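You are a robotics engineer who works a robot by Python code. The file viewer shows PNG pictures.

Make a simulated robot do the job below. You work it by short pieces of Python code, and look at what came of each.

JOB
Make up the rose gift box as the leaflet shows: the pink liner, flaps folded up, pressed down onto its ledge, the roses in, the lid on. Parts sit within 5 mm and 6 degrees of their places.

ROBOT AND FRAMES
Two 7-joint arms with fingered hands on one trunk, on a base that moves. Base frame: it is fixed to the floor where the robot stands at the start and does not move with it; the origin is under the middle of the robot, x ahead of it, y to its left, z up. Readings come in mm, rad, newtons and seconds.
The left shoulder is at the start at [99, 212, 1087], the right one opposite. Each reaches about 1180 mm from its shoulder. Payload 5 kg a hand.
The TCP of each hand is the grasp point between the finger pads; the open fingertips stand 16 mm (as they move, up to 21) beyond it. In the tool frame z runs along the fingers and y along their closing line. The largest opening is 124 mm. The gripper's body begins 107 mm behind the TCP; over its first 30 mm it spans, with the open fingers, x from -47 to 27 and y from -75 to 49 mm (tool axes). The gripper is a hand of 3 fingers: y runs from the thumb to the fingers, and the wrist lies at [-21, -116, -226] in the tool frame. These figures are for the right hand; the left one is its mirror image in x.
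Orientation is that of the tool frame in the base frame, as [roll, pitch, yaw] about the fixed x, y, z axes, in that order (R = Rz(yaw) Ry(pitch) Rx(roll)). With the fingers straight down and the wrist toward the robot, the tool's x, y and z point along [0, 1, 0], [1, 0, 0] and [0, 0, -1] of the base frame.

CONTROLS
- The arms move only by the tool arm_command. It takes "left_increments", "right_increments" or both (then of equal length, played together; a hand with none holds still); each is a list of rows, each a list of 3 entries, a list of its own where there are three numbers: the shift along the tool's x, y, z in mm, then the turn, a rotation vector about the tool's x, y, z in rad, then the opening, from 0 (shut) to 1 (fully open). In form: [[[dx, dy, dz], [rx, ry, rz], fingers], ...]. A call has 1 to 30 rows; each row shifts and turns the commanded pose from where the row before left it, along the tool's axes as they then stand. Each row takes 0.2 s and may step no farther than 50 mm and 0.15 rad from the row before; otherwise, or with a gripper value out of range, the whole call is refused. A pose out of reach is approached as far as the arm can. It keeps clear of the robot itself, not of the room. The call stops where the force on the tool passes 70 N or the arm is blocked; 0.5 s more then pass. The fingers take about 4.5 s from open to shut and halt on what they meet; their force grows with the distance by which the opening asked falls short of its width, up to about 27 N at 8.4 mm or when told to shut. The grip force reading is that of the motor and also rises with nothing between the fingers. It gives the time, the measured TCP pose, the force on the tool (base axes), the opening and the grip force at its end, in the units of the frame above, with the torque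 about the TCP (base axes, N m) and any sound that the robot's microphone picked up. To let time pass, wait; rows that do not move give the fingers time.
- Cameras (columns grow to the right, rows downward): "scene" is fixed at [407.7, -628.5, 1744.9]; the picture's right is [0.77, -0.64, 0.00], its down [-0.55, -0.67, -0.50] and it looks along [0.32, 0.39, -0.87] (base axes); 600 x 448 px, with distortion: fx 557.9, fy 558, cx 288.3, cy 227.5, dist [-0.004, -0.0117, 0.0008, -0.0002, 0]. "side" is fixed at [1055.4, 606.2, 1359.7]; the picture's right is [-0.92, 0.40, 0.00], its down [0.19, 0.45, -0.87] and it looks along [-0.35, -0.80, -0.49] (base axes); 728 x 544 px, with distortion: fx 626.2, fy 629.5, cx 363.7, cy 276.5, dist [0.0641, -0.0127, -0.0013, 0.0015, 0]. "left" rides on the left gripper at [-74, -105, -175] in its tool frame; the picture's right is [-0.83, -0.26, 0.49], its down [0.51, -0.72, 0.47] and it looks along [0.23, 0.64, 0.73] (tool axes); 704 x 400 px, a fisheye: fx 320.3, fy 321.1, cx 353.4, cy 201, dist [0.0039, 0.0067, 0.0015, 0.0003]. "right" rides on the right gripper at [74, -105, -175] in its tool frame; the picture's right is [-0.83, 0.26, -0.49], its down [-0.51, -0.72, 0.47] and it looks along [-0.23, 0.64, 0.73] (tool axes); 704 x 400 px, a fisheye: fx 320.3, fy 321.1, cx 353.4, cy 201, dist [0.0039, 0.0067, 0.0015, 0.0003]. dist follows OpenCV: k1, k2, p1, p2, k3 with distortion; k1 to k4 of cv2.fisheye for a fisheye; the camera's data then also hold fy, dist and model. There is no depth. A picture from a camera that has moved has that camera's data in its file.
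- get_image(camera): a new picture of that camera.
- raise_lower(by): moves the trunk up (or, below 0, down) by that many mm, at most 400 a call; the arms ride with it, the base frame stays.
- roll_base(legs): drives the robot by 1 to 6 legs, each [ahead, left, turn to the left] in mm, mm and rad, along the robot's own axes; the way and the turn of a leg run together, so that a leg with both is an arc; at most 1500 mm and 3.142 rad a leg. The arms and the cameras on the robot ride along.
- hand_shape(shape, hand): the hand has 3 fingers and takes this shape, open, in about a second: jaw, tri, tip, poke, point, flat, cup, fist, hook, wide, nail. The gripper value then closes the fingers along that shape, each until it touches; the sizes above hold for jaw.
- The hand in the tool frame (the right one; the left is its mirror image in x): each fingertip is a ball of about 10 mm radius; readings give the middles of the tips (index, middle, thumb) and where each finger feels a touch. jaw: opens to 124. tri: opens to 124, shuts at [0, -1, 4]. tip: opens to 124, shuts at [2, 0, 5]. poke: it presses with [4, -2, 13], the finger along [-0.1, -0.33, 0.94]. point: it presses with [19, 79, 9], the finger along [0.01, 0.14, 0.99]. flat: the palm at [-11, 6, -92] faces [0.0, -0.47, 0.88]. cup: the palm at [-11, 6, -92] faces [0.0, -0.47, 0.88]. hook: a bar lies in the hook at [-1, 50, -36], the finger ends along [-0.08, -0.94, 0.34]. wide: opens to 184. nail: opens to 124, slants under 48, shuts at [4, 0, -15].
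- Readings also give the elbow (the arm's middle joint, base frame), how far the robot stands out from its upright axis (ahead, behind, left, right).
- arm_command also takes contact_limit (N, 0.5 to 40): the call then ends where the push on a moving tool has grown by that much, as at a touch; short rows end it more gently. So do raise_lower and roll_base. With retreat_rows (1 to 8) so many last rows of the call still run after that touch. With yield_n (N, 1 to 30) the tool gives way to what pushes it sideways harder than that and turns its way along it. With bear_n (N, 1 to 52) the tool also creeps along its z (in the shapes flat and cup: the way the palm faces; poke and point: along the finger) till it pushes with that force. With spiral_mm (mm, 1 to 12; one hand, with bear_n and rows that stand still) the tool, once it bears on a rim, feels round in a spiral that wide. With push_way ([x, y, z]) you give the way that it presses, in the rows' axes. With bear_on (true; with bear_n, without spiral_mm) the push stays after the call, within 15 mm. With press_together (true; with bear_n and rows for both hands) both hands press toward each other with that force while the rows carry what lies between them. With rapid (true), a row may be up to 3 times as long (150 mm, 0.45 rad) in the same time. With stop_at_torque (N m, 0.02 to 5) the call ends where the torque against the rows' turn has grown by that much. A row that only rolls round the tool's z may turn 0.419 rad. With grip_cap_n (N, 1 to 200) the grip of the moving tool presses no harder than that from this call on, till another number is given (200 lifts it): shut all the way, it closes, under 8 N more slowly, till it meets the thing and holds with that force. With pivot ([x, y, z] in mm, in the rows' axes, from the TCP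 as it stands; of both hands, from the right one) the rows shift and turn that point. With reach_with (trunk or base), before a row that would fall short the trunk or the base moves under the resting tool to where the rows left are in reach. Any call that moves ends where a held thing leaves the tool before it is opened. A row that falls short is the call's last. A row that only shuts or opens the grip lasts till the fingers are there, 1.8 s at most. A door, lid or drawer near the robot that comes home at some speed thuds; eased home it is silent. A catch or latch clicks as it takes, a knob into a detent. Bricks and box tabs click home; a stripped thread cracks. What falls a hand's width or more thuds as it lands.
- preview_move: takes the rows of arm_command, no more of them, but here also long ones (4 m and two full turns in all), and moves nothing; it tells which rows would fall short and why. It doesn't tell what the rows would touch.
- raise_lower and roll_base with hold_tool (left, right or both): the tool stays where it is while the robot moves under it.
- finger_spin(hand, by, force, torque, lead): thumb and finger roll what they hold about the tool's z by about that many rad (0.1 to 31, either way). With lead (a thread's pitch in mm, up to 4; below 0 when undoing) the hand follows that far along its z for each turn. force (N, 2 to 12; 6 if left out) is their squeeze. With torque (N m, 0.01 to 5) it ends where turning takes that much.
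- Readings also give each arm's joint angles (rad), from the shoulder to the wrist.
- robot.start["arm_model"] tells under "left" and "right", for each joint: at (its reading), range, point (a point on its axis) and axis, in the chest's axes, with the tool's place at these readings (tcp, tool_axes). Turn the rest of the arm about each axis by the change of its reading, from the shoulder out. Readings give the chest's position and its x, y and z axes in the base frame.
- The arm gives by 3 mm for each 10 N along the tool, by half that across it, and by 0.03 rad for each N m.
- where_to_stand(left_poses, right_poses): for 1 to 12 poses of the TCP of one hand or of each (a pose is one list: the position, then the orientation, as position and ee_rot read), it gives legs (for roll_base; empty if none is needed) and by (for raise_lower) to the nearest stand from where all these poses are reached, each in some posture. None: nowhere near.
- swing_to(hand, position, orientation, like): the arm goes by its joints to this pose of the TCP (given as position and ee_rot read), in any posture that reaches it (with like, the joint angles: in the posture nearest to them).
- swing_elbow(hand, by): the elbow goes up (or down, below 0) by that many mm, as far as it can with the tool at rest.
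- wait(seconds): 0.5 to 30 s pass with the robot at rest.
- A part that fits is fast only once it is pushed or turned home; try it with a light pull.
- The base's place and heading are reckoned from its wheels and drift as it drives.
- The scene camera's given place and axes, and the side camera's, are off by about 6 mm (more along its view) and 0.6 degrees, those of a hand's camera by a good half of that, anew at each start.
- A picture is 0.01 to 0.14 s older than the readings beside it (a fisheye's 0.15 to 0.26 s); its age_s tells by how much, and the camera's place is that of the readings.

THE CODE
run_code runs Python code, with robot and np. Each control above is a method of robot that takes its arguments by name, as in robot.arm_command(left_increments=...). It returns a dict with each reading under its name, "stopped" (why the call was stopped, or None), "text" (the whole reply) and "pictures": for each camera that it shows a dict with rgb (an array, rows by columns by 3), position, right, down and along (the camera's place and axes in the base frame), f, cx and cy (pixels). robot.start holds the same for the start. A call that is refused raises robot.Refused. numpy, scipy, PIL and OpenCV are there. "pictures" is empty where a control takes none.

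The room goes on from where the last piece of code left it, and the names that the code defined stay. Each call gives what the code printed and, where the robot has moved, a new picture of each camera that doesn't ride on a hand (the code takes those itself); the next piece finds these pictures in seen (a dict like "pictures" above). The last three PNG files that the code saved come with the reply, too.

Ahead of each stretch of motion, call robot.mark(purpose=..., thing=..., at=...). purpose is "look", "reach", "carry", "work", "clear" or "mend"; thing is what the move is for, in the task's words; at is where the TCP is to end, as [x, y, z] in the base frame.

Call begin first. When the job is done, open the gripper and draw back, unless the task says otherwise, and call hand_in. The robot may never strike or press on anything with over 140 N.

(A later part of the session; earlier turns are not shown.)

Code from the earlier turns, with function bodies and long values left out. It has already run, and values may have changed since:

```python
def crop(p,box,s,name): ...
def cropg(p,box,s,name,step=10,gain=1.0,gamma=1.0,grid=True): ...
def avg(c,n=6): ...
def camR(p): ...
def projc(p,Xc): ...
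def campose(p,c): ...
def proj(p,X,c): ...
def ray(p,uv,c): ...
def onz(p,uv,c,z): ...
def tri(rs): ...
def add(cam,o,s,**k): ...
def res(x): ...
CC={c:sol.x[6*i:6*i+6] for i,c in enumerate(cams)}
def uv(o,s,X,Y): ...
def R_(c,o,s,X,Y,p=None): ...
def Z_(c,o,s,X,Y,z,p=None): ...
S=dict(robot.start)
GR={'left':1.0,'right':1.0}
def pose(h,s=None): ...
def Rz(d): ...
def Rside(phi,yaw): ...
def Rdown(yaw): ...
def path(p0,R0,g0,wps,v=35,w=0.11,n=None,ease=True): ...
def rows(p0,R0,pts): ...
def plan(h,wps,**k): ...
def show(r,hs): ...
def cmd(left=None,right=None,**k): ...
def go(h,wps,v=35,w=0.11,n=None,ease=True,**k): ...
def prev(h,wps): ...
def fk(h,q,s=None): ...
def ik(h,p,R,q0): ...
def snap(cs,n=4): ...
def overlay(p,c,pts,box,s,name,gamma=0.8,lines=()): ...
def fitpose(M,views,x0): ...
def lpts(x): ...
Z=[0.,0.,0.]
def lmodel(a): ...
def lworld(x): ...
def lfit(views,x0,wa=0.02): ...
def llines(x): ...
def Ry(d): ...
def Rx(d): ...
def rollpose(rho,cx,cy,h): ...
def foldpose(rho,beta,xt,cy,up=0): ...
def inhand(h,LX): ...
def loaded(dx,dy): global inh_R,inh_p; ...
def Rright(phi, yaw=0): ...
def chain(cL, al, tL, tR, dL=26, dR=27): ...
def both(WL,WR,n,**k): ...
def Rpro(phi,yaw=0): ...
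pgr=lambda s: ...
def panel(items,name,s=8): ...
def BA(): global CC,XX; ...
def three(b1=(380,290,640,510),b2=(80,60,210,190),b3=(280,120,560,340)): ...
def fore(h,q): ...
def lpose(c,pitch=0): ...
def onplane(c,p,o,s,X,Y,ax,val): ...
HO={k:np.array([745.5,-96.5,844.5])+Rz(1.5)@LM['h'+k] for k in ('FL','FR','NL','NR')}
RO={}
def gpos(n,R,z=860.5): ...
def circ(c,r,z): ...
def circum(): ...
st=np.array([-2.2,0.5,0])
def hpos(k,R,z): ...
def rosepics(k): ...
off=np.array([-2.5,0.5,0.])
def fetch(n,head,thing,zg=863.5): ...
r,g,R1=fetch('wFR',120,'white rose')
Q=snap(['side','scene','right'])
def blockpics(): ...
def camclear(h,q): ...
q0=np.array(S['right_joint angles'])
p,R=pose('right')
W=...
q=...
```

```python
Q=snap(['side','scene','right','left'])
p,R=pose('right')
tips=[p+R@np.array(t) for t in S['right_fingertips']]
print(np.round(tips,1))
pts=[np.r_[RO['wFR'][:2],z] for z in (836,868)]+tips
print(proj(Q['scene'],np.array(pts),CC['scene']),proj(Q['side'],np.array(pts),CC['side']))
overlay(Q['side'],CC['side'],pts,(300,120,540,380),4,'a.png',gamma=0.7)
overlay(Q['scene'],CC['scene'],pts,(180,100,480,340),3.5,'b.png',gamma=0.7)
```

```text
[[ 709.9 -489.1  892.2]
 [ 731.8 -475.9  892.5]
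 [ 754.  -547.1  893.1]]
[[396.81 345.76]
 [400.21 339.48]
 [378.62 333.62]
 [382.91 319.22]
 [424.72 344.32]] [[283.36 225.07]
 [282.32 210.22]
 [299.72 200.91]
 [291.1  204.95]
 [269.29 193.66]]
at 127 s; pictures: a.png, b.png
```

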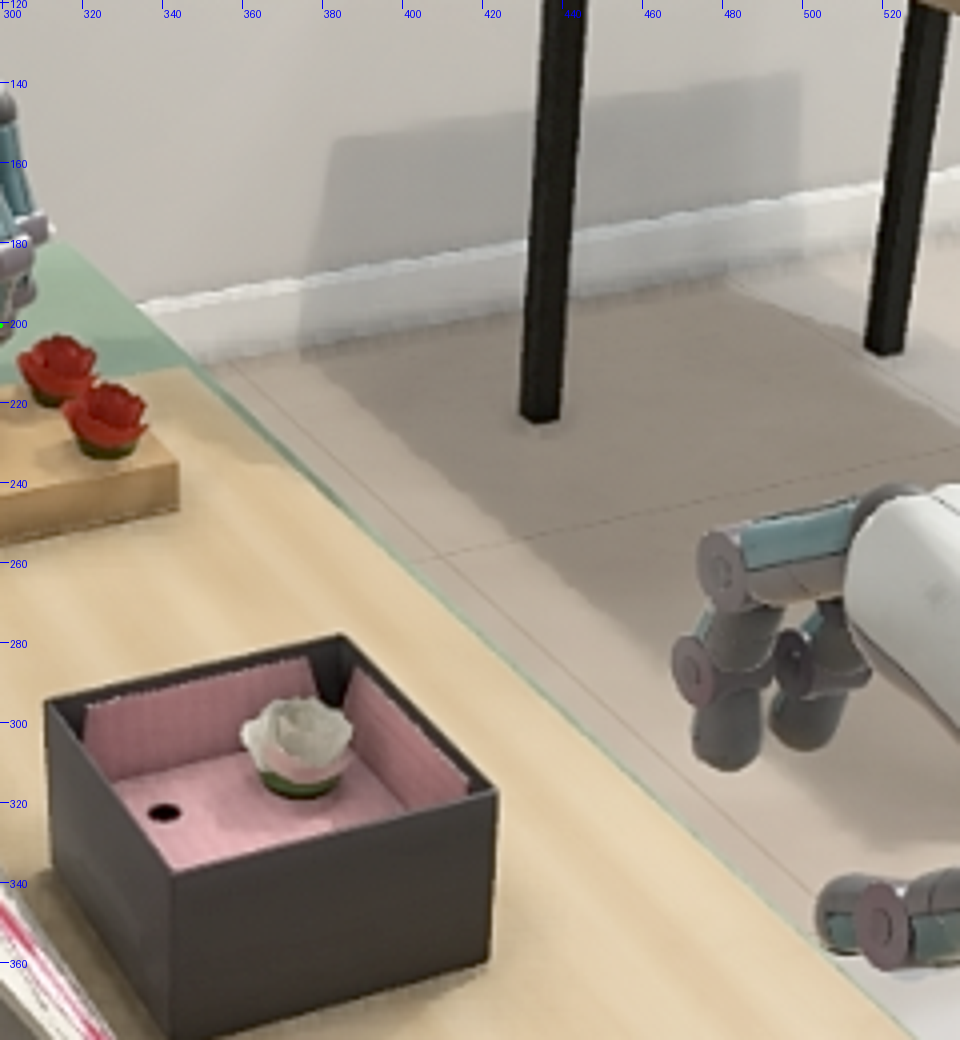

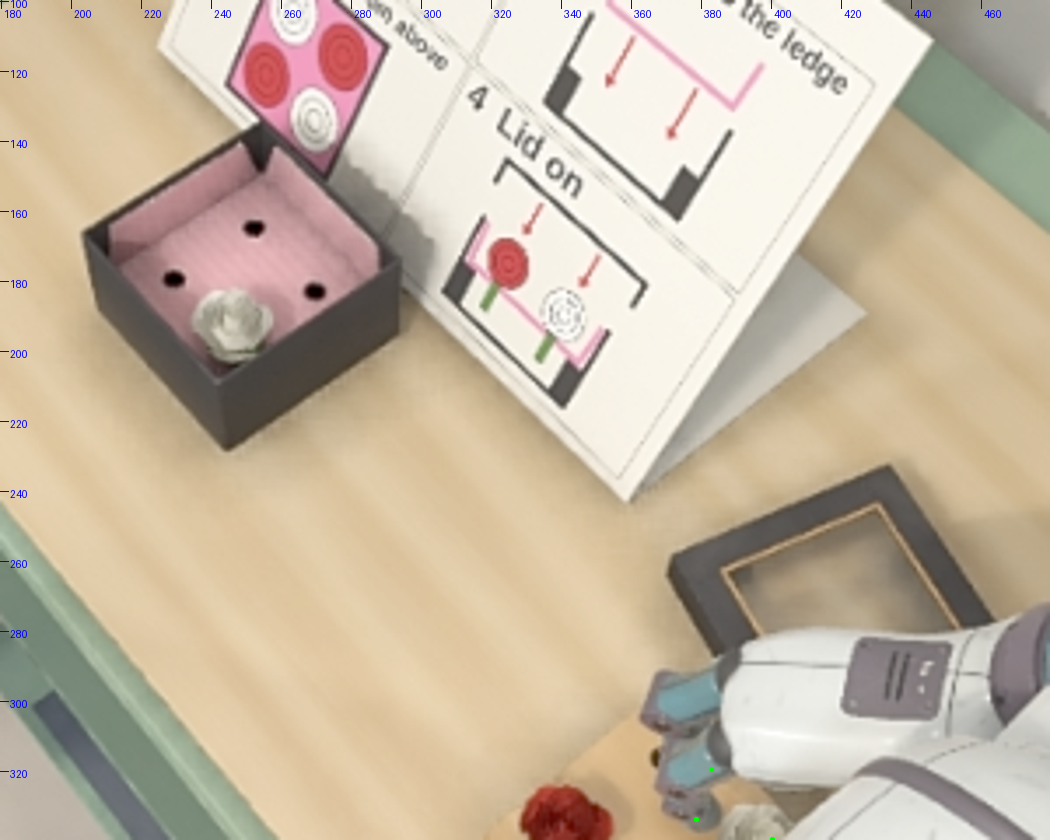

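```python
overlay(Q['side'],CC['side'],pts,(240,150,350,260),9,'a.png',gamma=0.7,lines=[circ(RO['wFR'],23.5,860)])
overlay(Q['scene'],CC['scene'],pts,(330,290,440,400),9,'b.png',gamma=0.7,lines=[circ(RO['wFR'],23.5,860)])
for hd in (225,230):
    R2=Rdown(hd)
    prev('right',[(g+[0,0,80],R1,.42),(np.array([750,-330,960.]),Rdown(175),.42),(hpos('FL',R2,945),R2,.42),(hpos('FL',R2,915),R2,.42),(hpos('FL',R2,884),R2,.42)])
```

```text
every row is in reach
right fingertips at the last pose, as now bent (base frame): [[755.0, -103.0, 880.0], [736.0, -86.0, 880.0], [799.0, -46.0, 880.0]]
right hand would fall short: row 3, 4 (row 3: joint 6, 7 at its end (1 is at the shoulder); short by 25.0 mm and 0.105 rad; another posture of the arm reaches the last pose; with reach_with the robot looks for a place from which the rows are in reach)
right fingertips at the last pose, as now bent (base frame): [[757.0, -105.0, 880.0], [738.0, -89.0, 880.0], [797.0, -44.0, 880.0]]
at 127 s; pictures: scene, side, a.png, b.png
```

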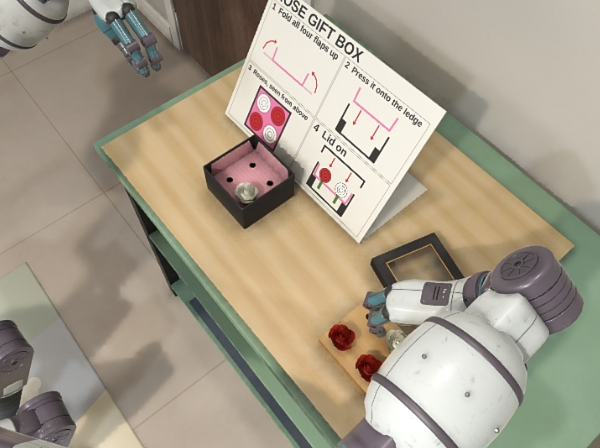

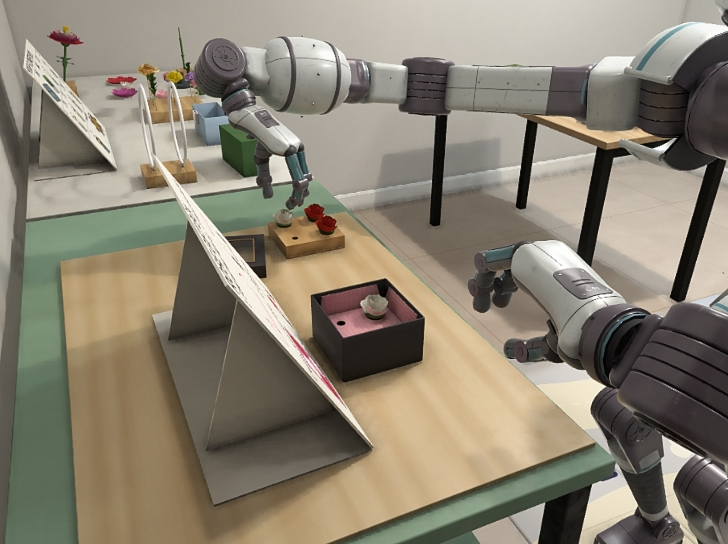

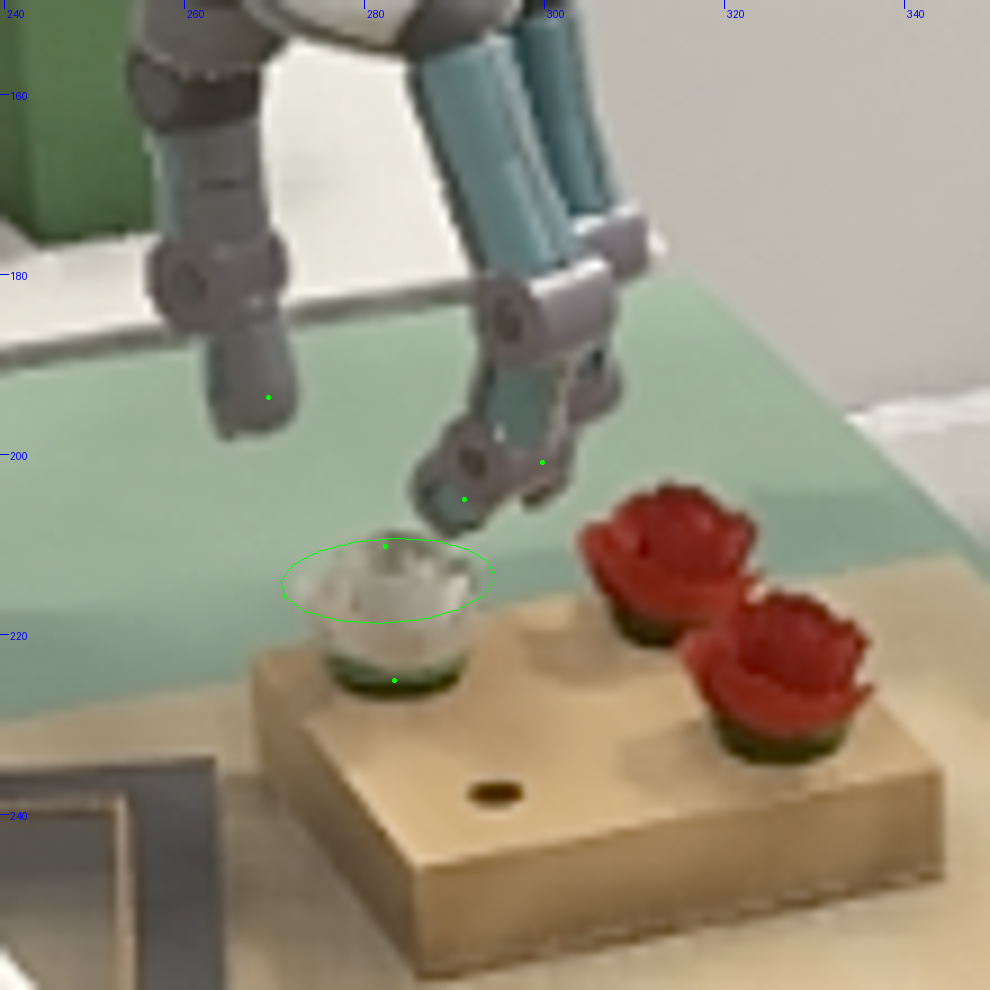

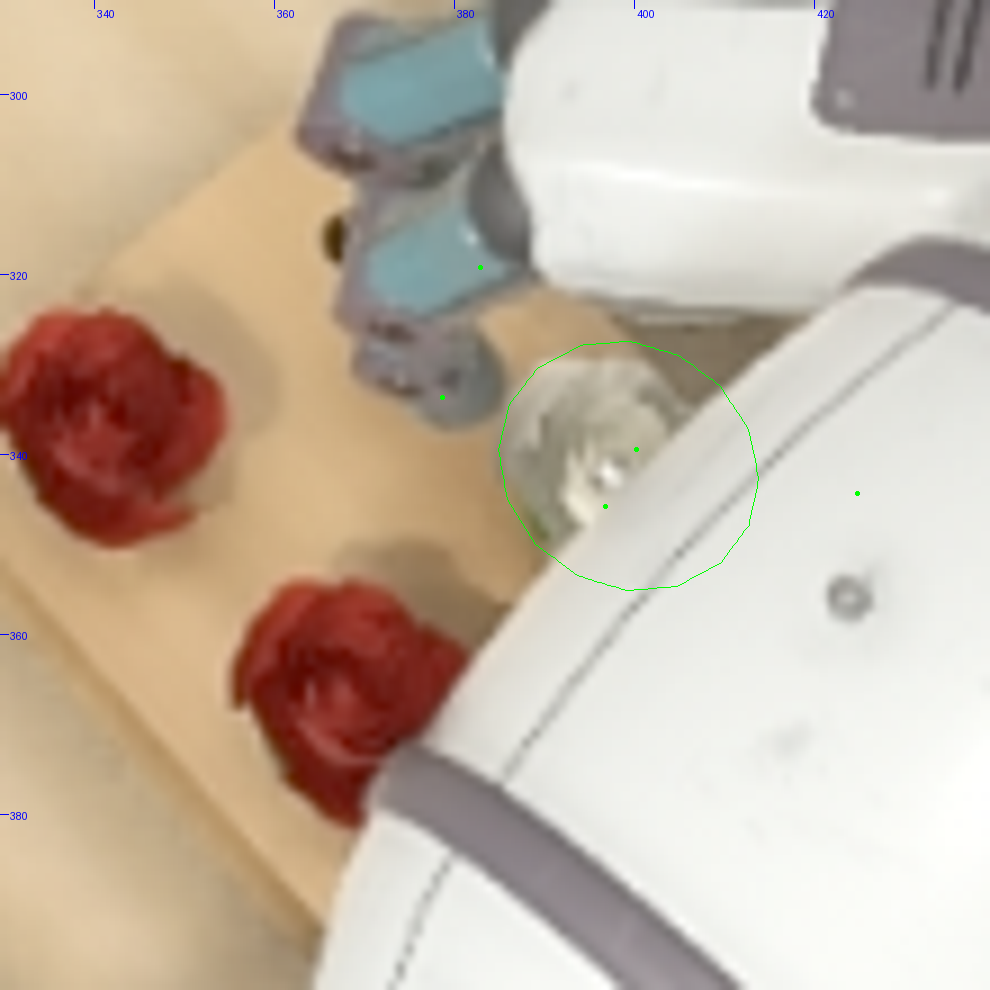

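```python
robot.mark(purpose='reach',thing='white rose',at=[float(x) for x in g])
r=go('right',[(g,R1,.42)],v=12)
r=cmd(right=[[Z,Z,0.15],[Z,Z,0.15]],grip_cap_n=5)
print(r['text'])
print(circum())
```

```text
t 127.9 stopped: None
  right {'position': [737.3, -517.2, 865.0], 'ee_rot': [3.141, -0.003, -2.62], 'force': [-0.3, 1.1, 0.2], 'moment': [0.01, -0.02, 0.01], 'opening': 49.9, 'grasp_force': 0.1, 'shape': 'jaw', 'fingertips': [[9.3, 35.5, 5.4], [-16.2, 36.0, 5.2], [0.1, -36.8, 4.4]], 'joint angles': [1.983, 1.021, -1.187, 1.124, 2.002, -1.943, -1.862], 'elbow': [374.7, -602.2, 1042.5]}
  right joints allow a turn about the tool's z of [4.712, -1.047]
t 129.3 stopped: None
  right {'position': [737.0, -517.3, 865.1], 'ee_rot': [3.139, -0.003, -2.62], 'force': [0.5, -0.3, 1.0], 'mean force': [-0.27, 0.7, 0.22], 'moment': [0.02, 0.0, 0.0], 'opening': 41.4, 'grasp_force': 5.0, 'shape': 'jaw', 'fingertips': [[9.1, 29.8, 4.7], [-15.9, 29.6, 4.2], [-0.9, -31.7, 4.0]], 'touch': [[5.1, 23.2, 5.0], [-12.3, 21.5, 3.7], [-2.2, -23.2, 3.0]], 'joint angles': [1.983, 1.021, -1.187, 1.124, 2.002, -1.943, -1.862], 'elbow': [373.2, -601.6, 1039.7]}
  right joints allow a turn about the tool's z of [4.712, -1.047]
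clock: 129.3
left_position: [690.9, 147.7, 988.2]
left_ee_rot: [2.441, -0.004, 0.001]
left_force: [-0.2, 0.0, 0.0]
left_mean force: [0.11, 0.17, -0.07]
left_moment: [-0.04, 0.0, -0.02]
left_opening: 34.2
left_grasp_force: 0.1
left_shape: jaw
left_fingertips: [[-9.7, 25.9, 5.4], [16.1, 26.8, 5.0], [0.0, -28.0, 2.7]]
left_joint angles: [1.381, 0.754, -0.347, 1.778, 2.121, -1.319, -0.85]
left_elbow: [365.7, 529.7, 850.5]
right_position: [737.0, -517.3, 865.1]
right_ee_rot: [3.139, -0.003, -2.62]
right_force: [0.5, -0.3, 1.0]
right_mean force: [-0.27, 0.7, 0.22]
right_moment: [0.02, 0.0, 0.0]
right_opening: 41.4
right_grasp_force: 5.0
right_shape: jaw
right_fingertips: [[9.1, 29.8, 4.7], [-15.9, 29.6, 4.2], [-0.9, -31.7, 4.0]]
right_touch: [[5.1, 23.2, 5.0], [-12.3, 21.5, 3.7], [-2.2, -23.2, 3.0]]
right_joint angles: [1.983, 1.021, -1.187, 1.124, 2.002, -1.943, -1.862]
right_elbow: [373.2, -601.6, 1039.7]
right joints allow a turn about the tool's z of: [4.712, -1.047]
trunk travel left (down, up): [-278.0, 286.0]
robot x, y, heading: [-0.6, 2.2, -0.0]
stands out: [867.0, 297.0, 625.0, 725.0]
chest position: [82.0, 0.2, 1100.6]
chest axes: [[0.8082, 0.0, -0.5889], [0.0, 1.0, 0.0], [0.5889, 0.0, 0.8082]]
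[-3.17  1.01 23.79]
at 129 s; pictures: scene, side
```

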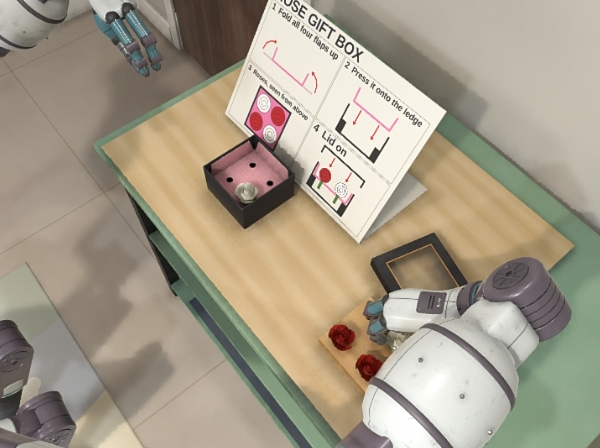

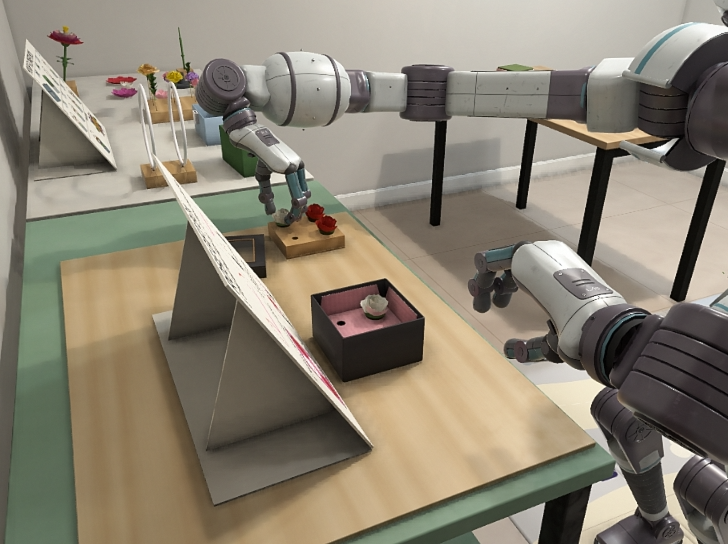

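```python
st=np.array([-2.8,0.7,0.])
p,R=pose('right')
for hd in (222,225,228):
    R2=Rdown(hd)
    W=[(p+[0,0,45],R,.15),(np.array([742,-440,950.]),Rdown(135),.15),(np.array([755,-250,958.]),Rdown(185),.15),(hpos('FL',Rdown(hd-6),950)+[-5,-20,0],Rdown(hd-6),.15),(hpos('FL',R2,918),R2,.15)]
    rows_=plan('right',W,v=30,w=0.115); print(hd,len(rows_))
    print(robot.preview_move(right_increments=rows_)['text'])
```

```text
222 23
every row is in reach
right fingertips at the last pose, as now bent (base frame): [[756.0, -98.0, 912.0], [739.0, -79.0, 913.0], [796.0, -50.0, 913.0]]
225 23
every row is in reach
right fingertips at the last pose, as now bent (base frame): [[758.0, -99.0, 912.0], [740.0, -81.0, 913.0], [795.0, -49.0, 913.0]]
228 23
every row is in reach
right fingertips at the last pose, as now bent (base frame): [[759.0, -99.0, 912.0], [741.0, -83.0, 913.0], [794.0, -47.0, 913.0]]
at 129 s; pictures: scene, side
```

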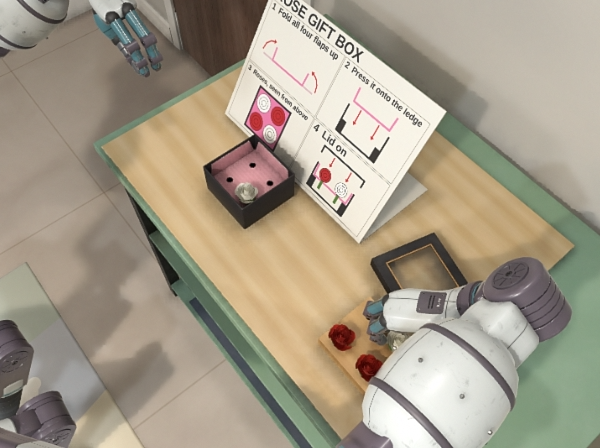

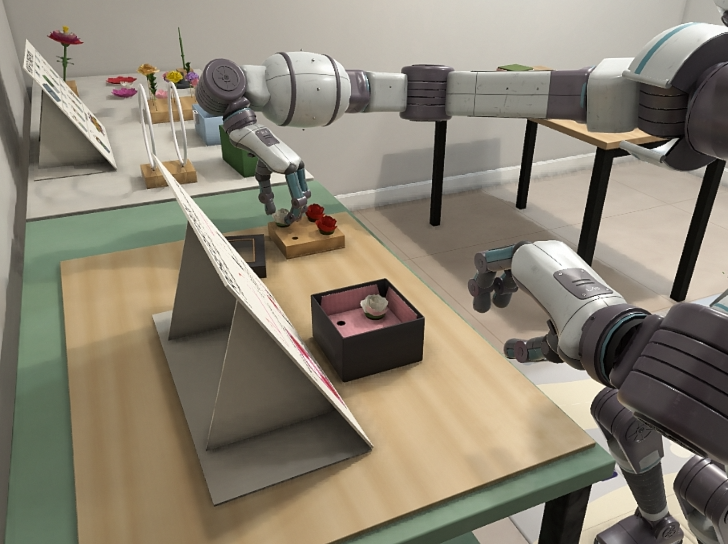

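```python
R2=Rdown(228)
robot.mark(purpose='carry',thing='white rose',at=[float(x) for x in hpos('FL',R2,887)])
r=cmd(right=rows_)
print(camclear('right',S['right_joint angles']), circum())
Q=snap(['side','scene','right','left'])
def rosepics(k,L=50.9):
    p,R=pose('right'); ax=[p+R@(st+[0,0,z]) for z in (L,p[2]-844.5)]
    print('axis at floor',ax[1],'hole',HO[k])
    overlay(Q['right'],CC['right'],list(HO.values())+ax,(220,150,440,380),5,'b.png'); overlay(Q['side'],CC['side'],list(HO.values())+ax,(290,230,440,370),7,'a.png',gamma=0.7)
    overlay(Q['left'],CC['left'],list(HO.values())+ax,(330,190,440,300),9,'c.png',gamma=0.7)
rosepics('FL')
```

```text
t 134.6 stopped: None
  right {'position': [771.4, -69.5, 915.4], 'ee_rot': [-3.139, -0.009, -0.74], 'force': [0.0, -0.6, -0.3], 'moment': [-0.01, -0.02, 0.0], 'opening': 41.4, 'grasp_force': 5.0, 'shape': 'jaw', 'fingertips': [[9.1, 29.8, 4.7], [-15.9, 29.6, 4.2], [-0.9, -31.7, 4.0]], 'touch': [[5.9, 22.9, 5.1], [-12.4, 21.8, 4.2], [-1.8, -22.7, 3.4]], 'joint angles': [2.498, 0.265, -1.946, 1.307, 2.005, -2.012, -3.009], 'elbow': [553.0, -305.3, 1215.1]}
  right joints allow a turn about the tool's z of [2.967, 0.0]
(12, 108) [-3.17  1.01 23.79]
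axis at floor [769.46 -68.42 844.48] hole [771.08 -70.11 844.5 ]
at 135 s; pictures: scene, side, b.png, a.png, c.png
```

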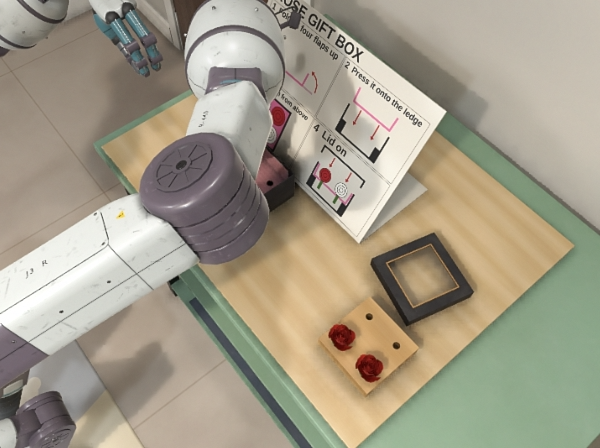

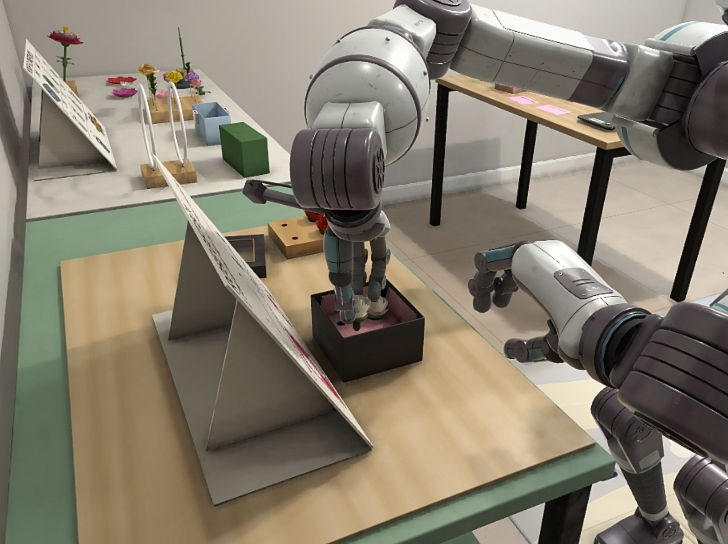

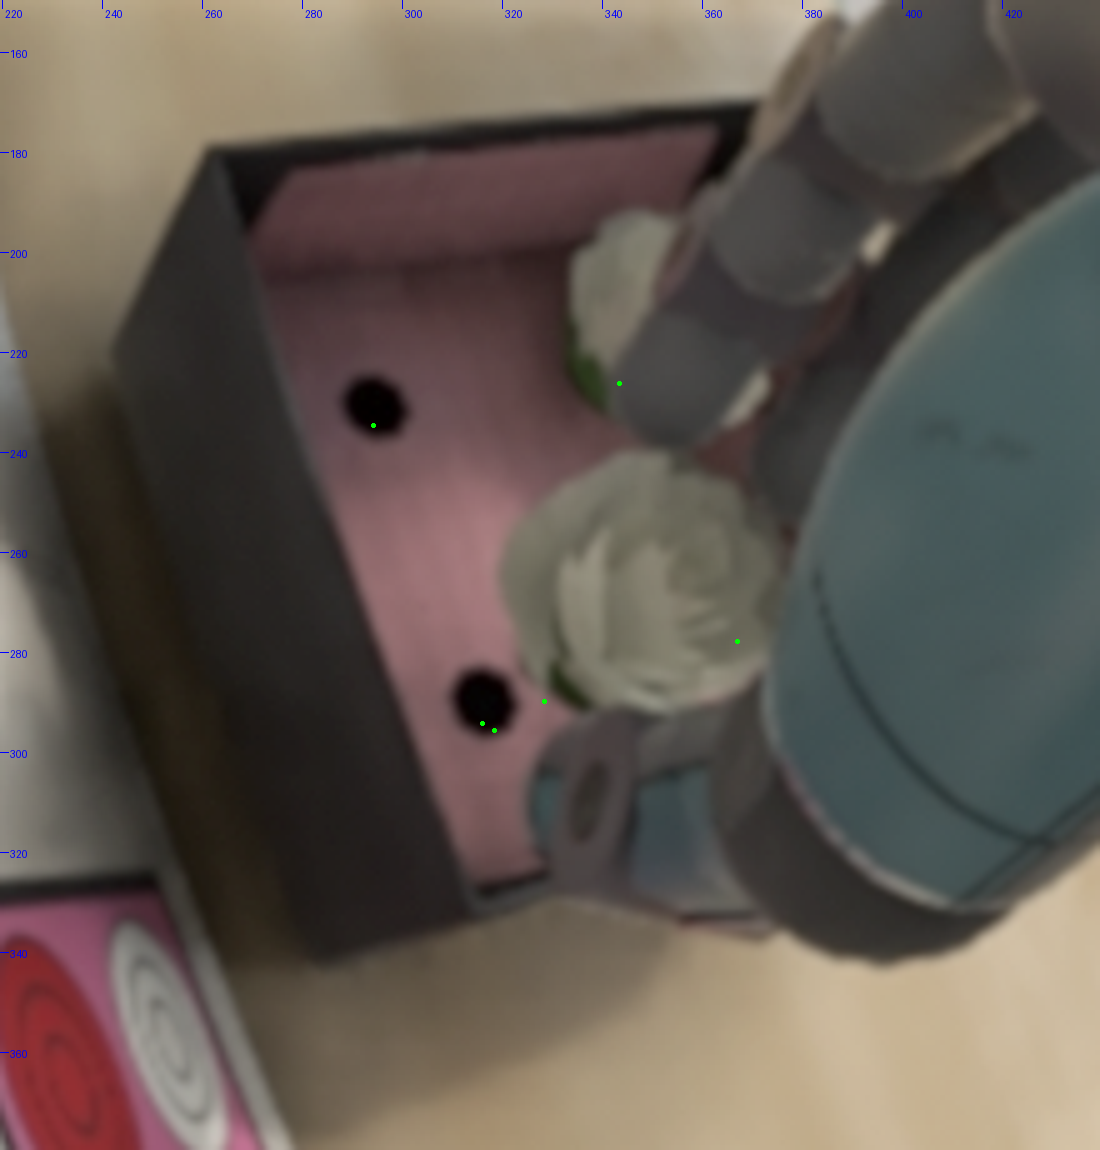

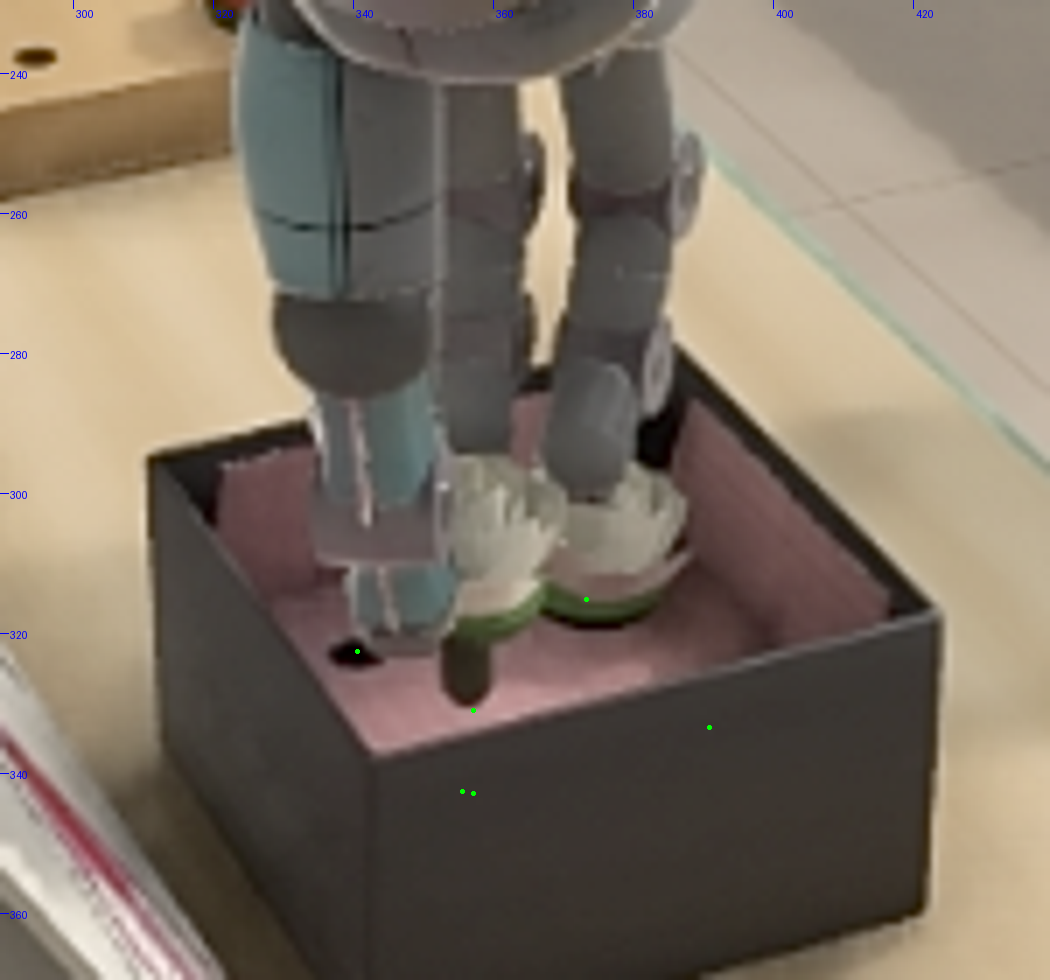

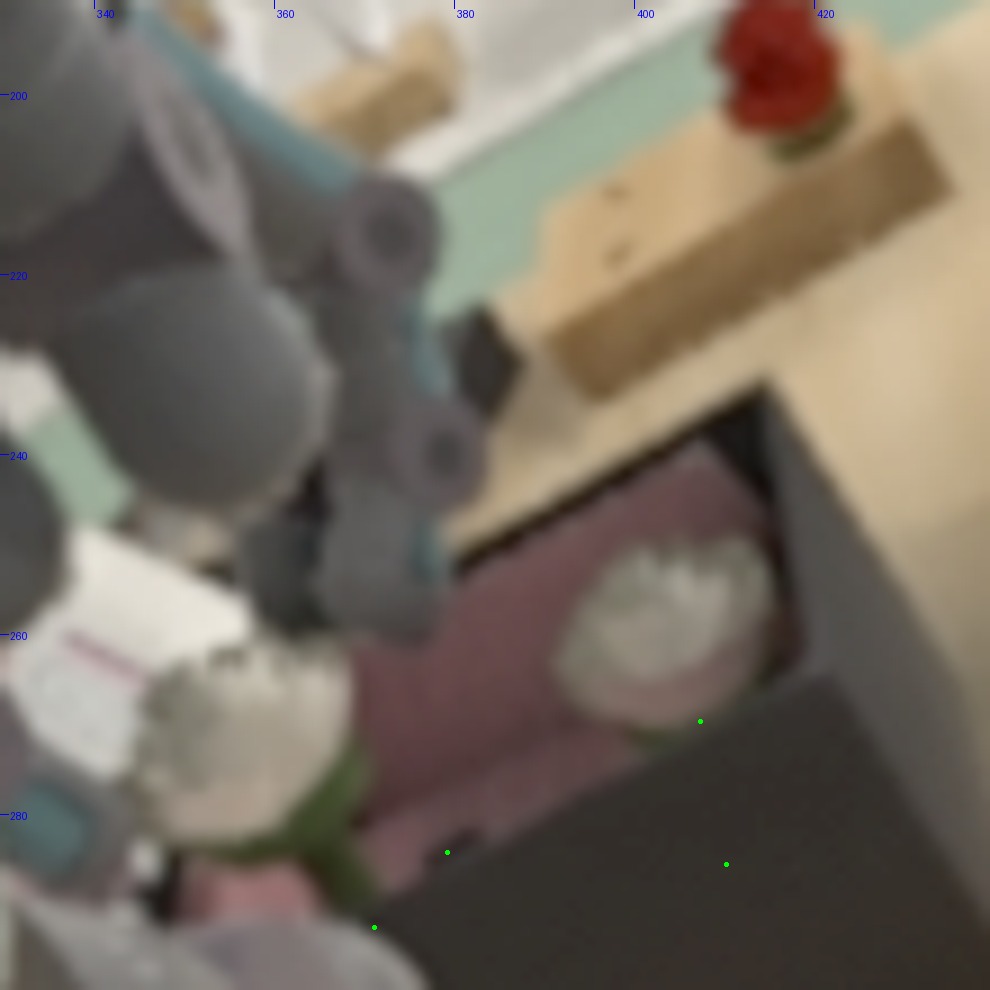

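```python
o=(220,150)
for n,(X,Y,z) in dict(FL=(483,702,844.5),FR=(376,406,844.5),cFR=(209,149,882.5),cFL=(470,918,882.5),bFL=(316,966,809.7),bFR=(113,352,809.7)).items():
    print(n,Z_('right',o,5,X,Y,z,p=Q['right']))
print('side FR',Z_('side',(290,230),7,355,654,844.5,p=Q['side']))
for n,(X,Y) in dict(FR=(147,457),FL=(372,759),NL=(944,615)).items(): print(n,Z_('side',(290,230),7,X,Y,882.5,p=Q['side']))
print('left NR',Z_('left',(330,190),9,768,378,882.5,p=Q['left']),'NL',Z_('left',(330,190),9,830,672,882.5,p=Q['left']))
p,R=pose('right')
L=[circ(p+R@(st+[0,0,z]),rr,(p+R@(st+[0,0,z]))[2]) for z,rr in ((29.4,15.3),(29.4,4.75),(46.1,4.75))]
overlay(Q['side'],CC['side'],[],(335,290,385,345),18,'a.png',gamma=0.7,lines=L)
overlay(Q['left'],CC['left'],[],(340,250,395,305),18,'c.png',gamma=0.6,lines=L)
overlay(Q['right'],CC['right'],[],(300,230,385,310),12,'b.png',gamma=0.6,lines=L+[circ(HO['FL'],6.5,844.5)])
```

```text
FL [769.59 -73.63 844.5 ]
FR [ 769.76 -129.58  844.5 ]
cFR [ 802.86 -162.85  882.5 ]
cFL [802.62 -40.28 882.5 ]
bFL [802.11 -40.56 809.7 ]
bFR [ 803.31 -162.28  809.7 ]
side FR [ 772.27 -125.56  844.5 ]
FR [ 805.36 -159.43  882.5 ]
FL [803.8  -36.69 882.5 ]
NL [680.5  -37.07 882.5 ]
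left NR [ 680.46 -160.68  882.5 ] NL [678.08 -34.11 882.5 ]
at 135 s; pictures: a.png, c.png, b.png
```

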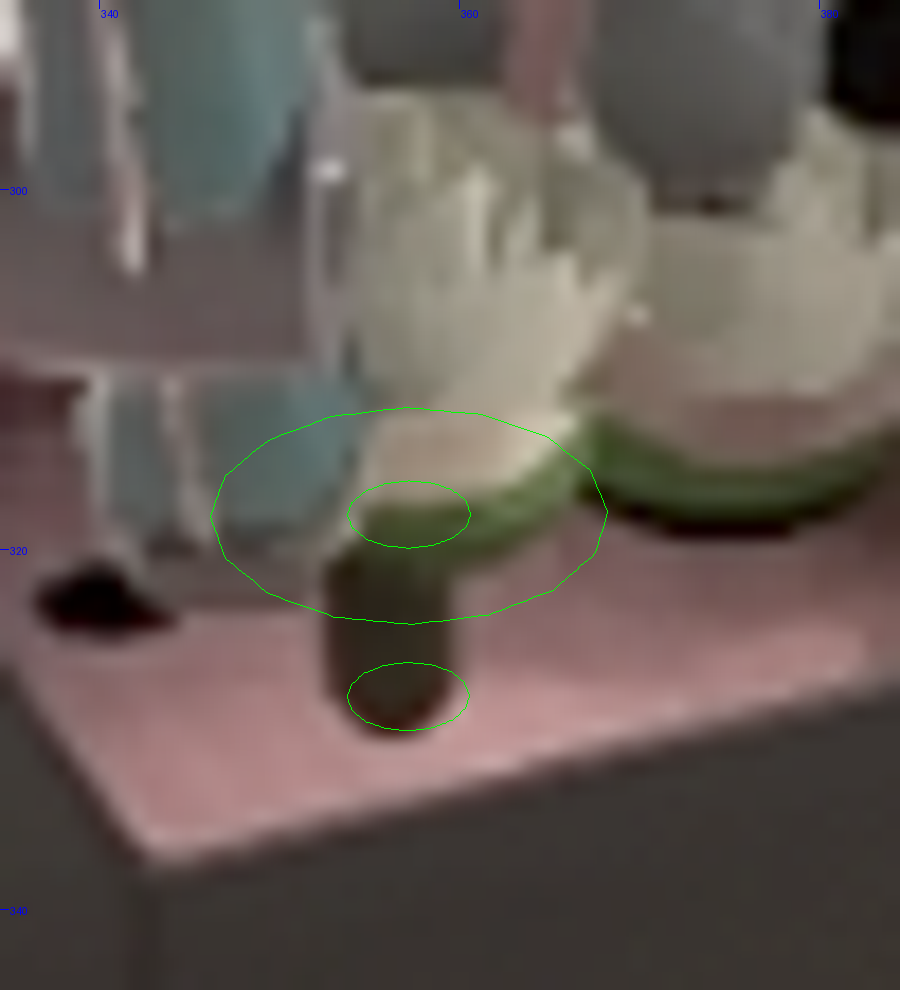

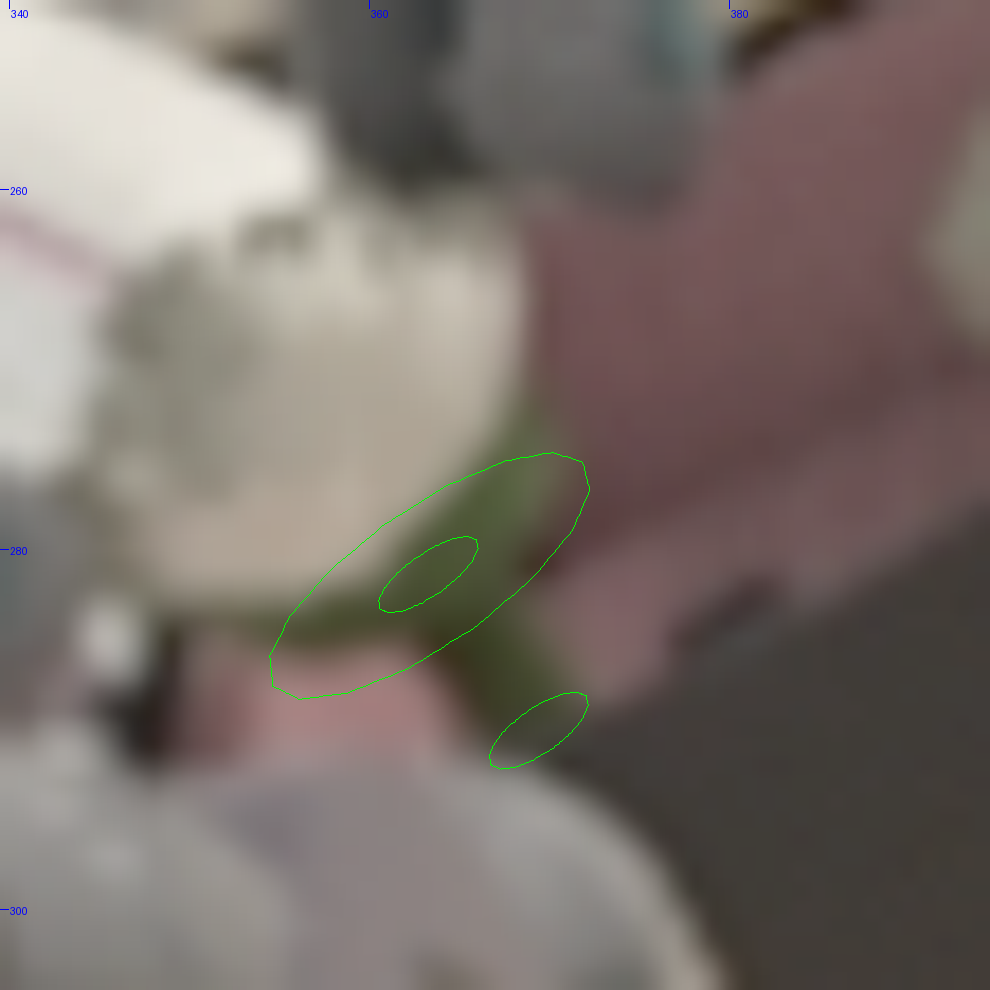

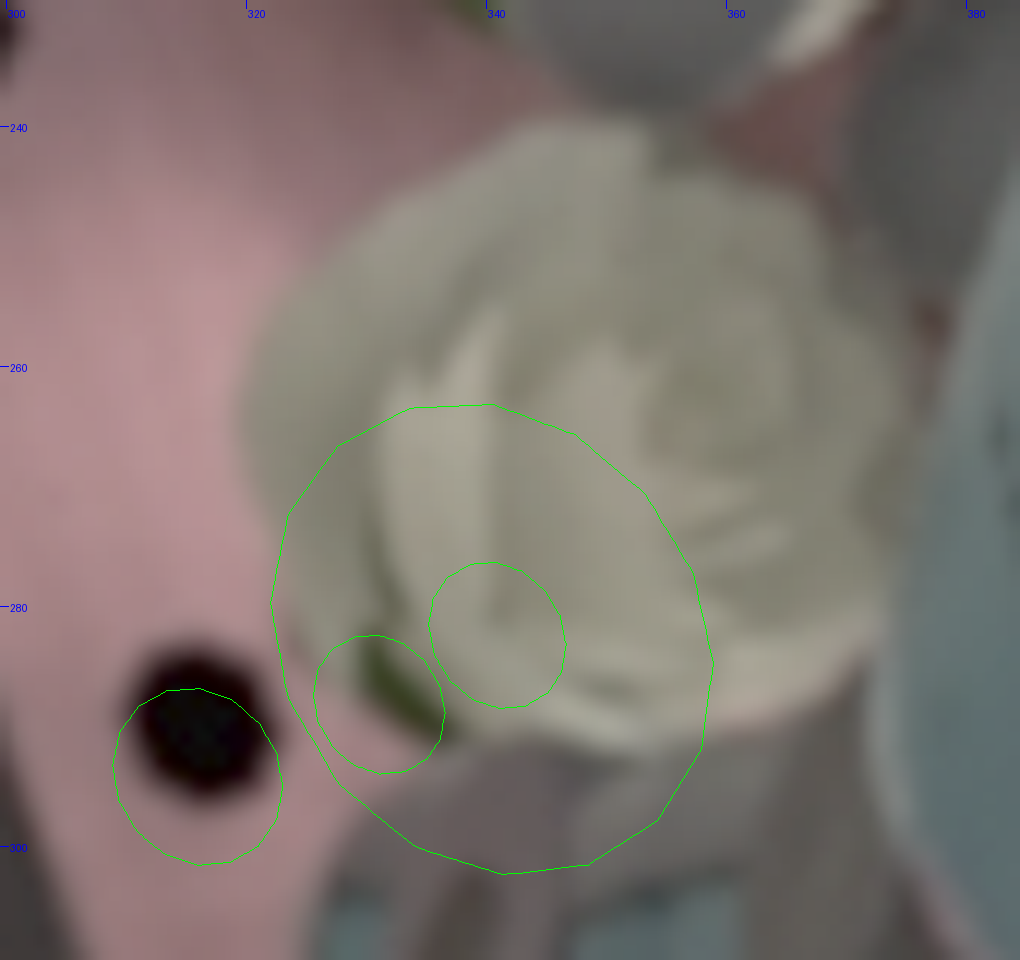

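```python
p,R=pose('right')
r=go('right',[(np.r_[p[:2]+[0.9,0.2],903],R,.15),(np.r_[p[:2]+[0.9,0.2],887.5],R,.15)],v=5,ease=False,contact_limit=2.5)
Q=snap(['side','right','left']); rosepics('FL')
```

```text
t 136.6 stopped: stopped in row 8 (right hand): the force on the tool changed by as much as was asked; the commanded pose now lies on the row's line, as far along as the tool got
  right {'position': [773.2, -71.2, 896.7], 'ee_rot': [-3.136, -0.005, -0.731], 'force': [0.5, 0.1, 0.6], 'moment': [0.02, -0.01, 0.0], 'opening': 41.8, 'grasp_force': 5.1, 'shape': 'jaw', 'fingertips': [[9.1, 29.8, 4.7], [-15.9, 29.6, 4.2], [-0.6, -32.1, 3.3]], 'touch': [[5.6, 23.1, 4.8], [-12.9, 22.1, 3.9], [-3.5, -24.4, 4.2]], 'joint angles': [2.463, 0.271, -1.927, 1.309, 1.97, -2.009, -3.009], 'elbow': [556.1, -304.5, 1201.3]}
  right joints allow a turn about the tool's z of [3.142, 0.0]
  stopped in row 8 (right hand) the force on the tool changed by as much as was asked; the commanded pose now lies on the row's line, as far along as the tool got
axis at floor [771.04 -69.81 844.48] hole [771.08 -70.11 844.5 ]
at 137 s; pictures: scene, side, b.png, a.png, c.png
```

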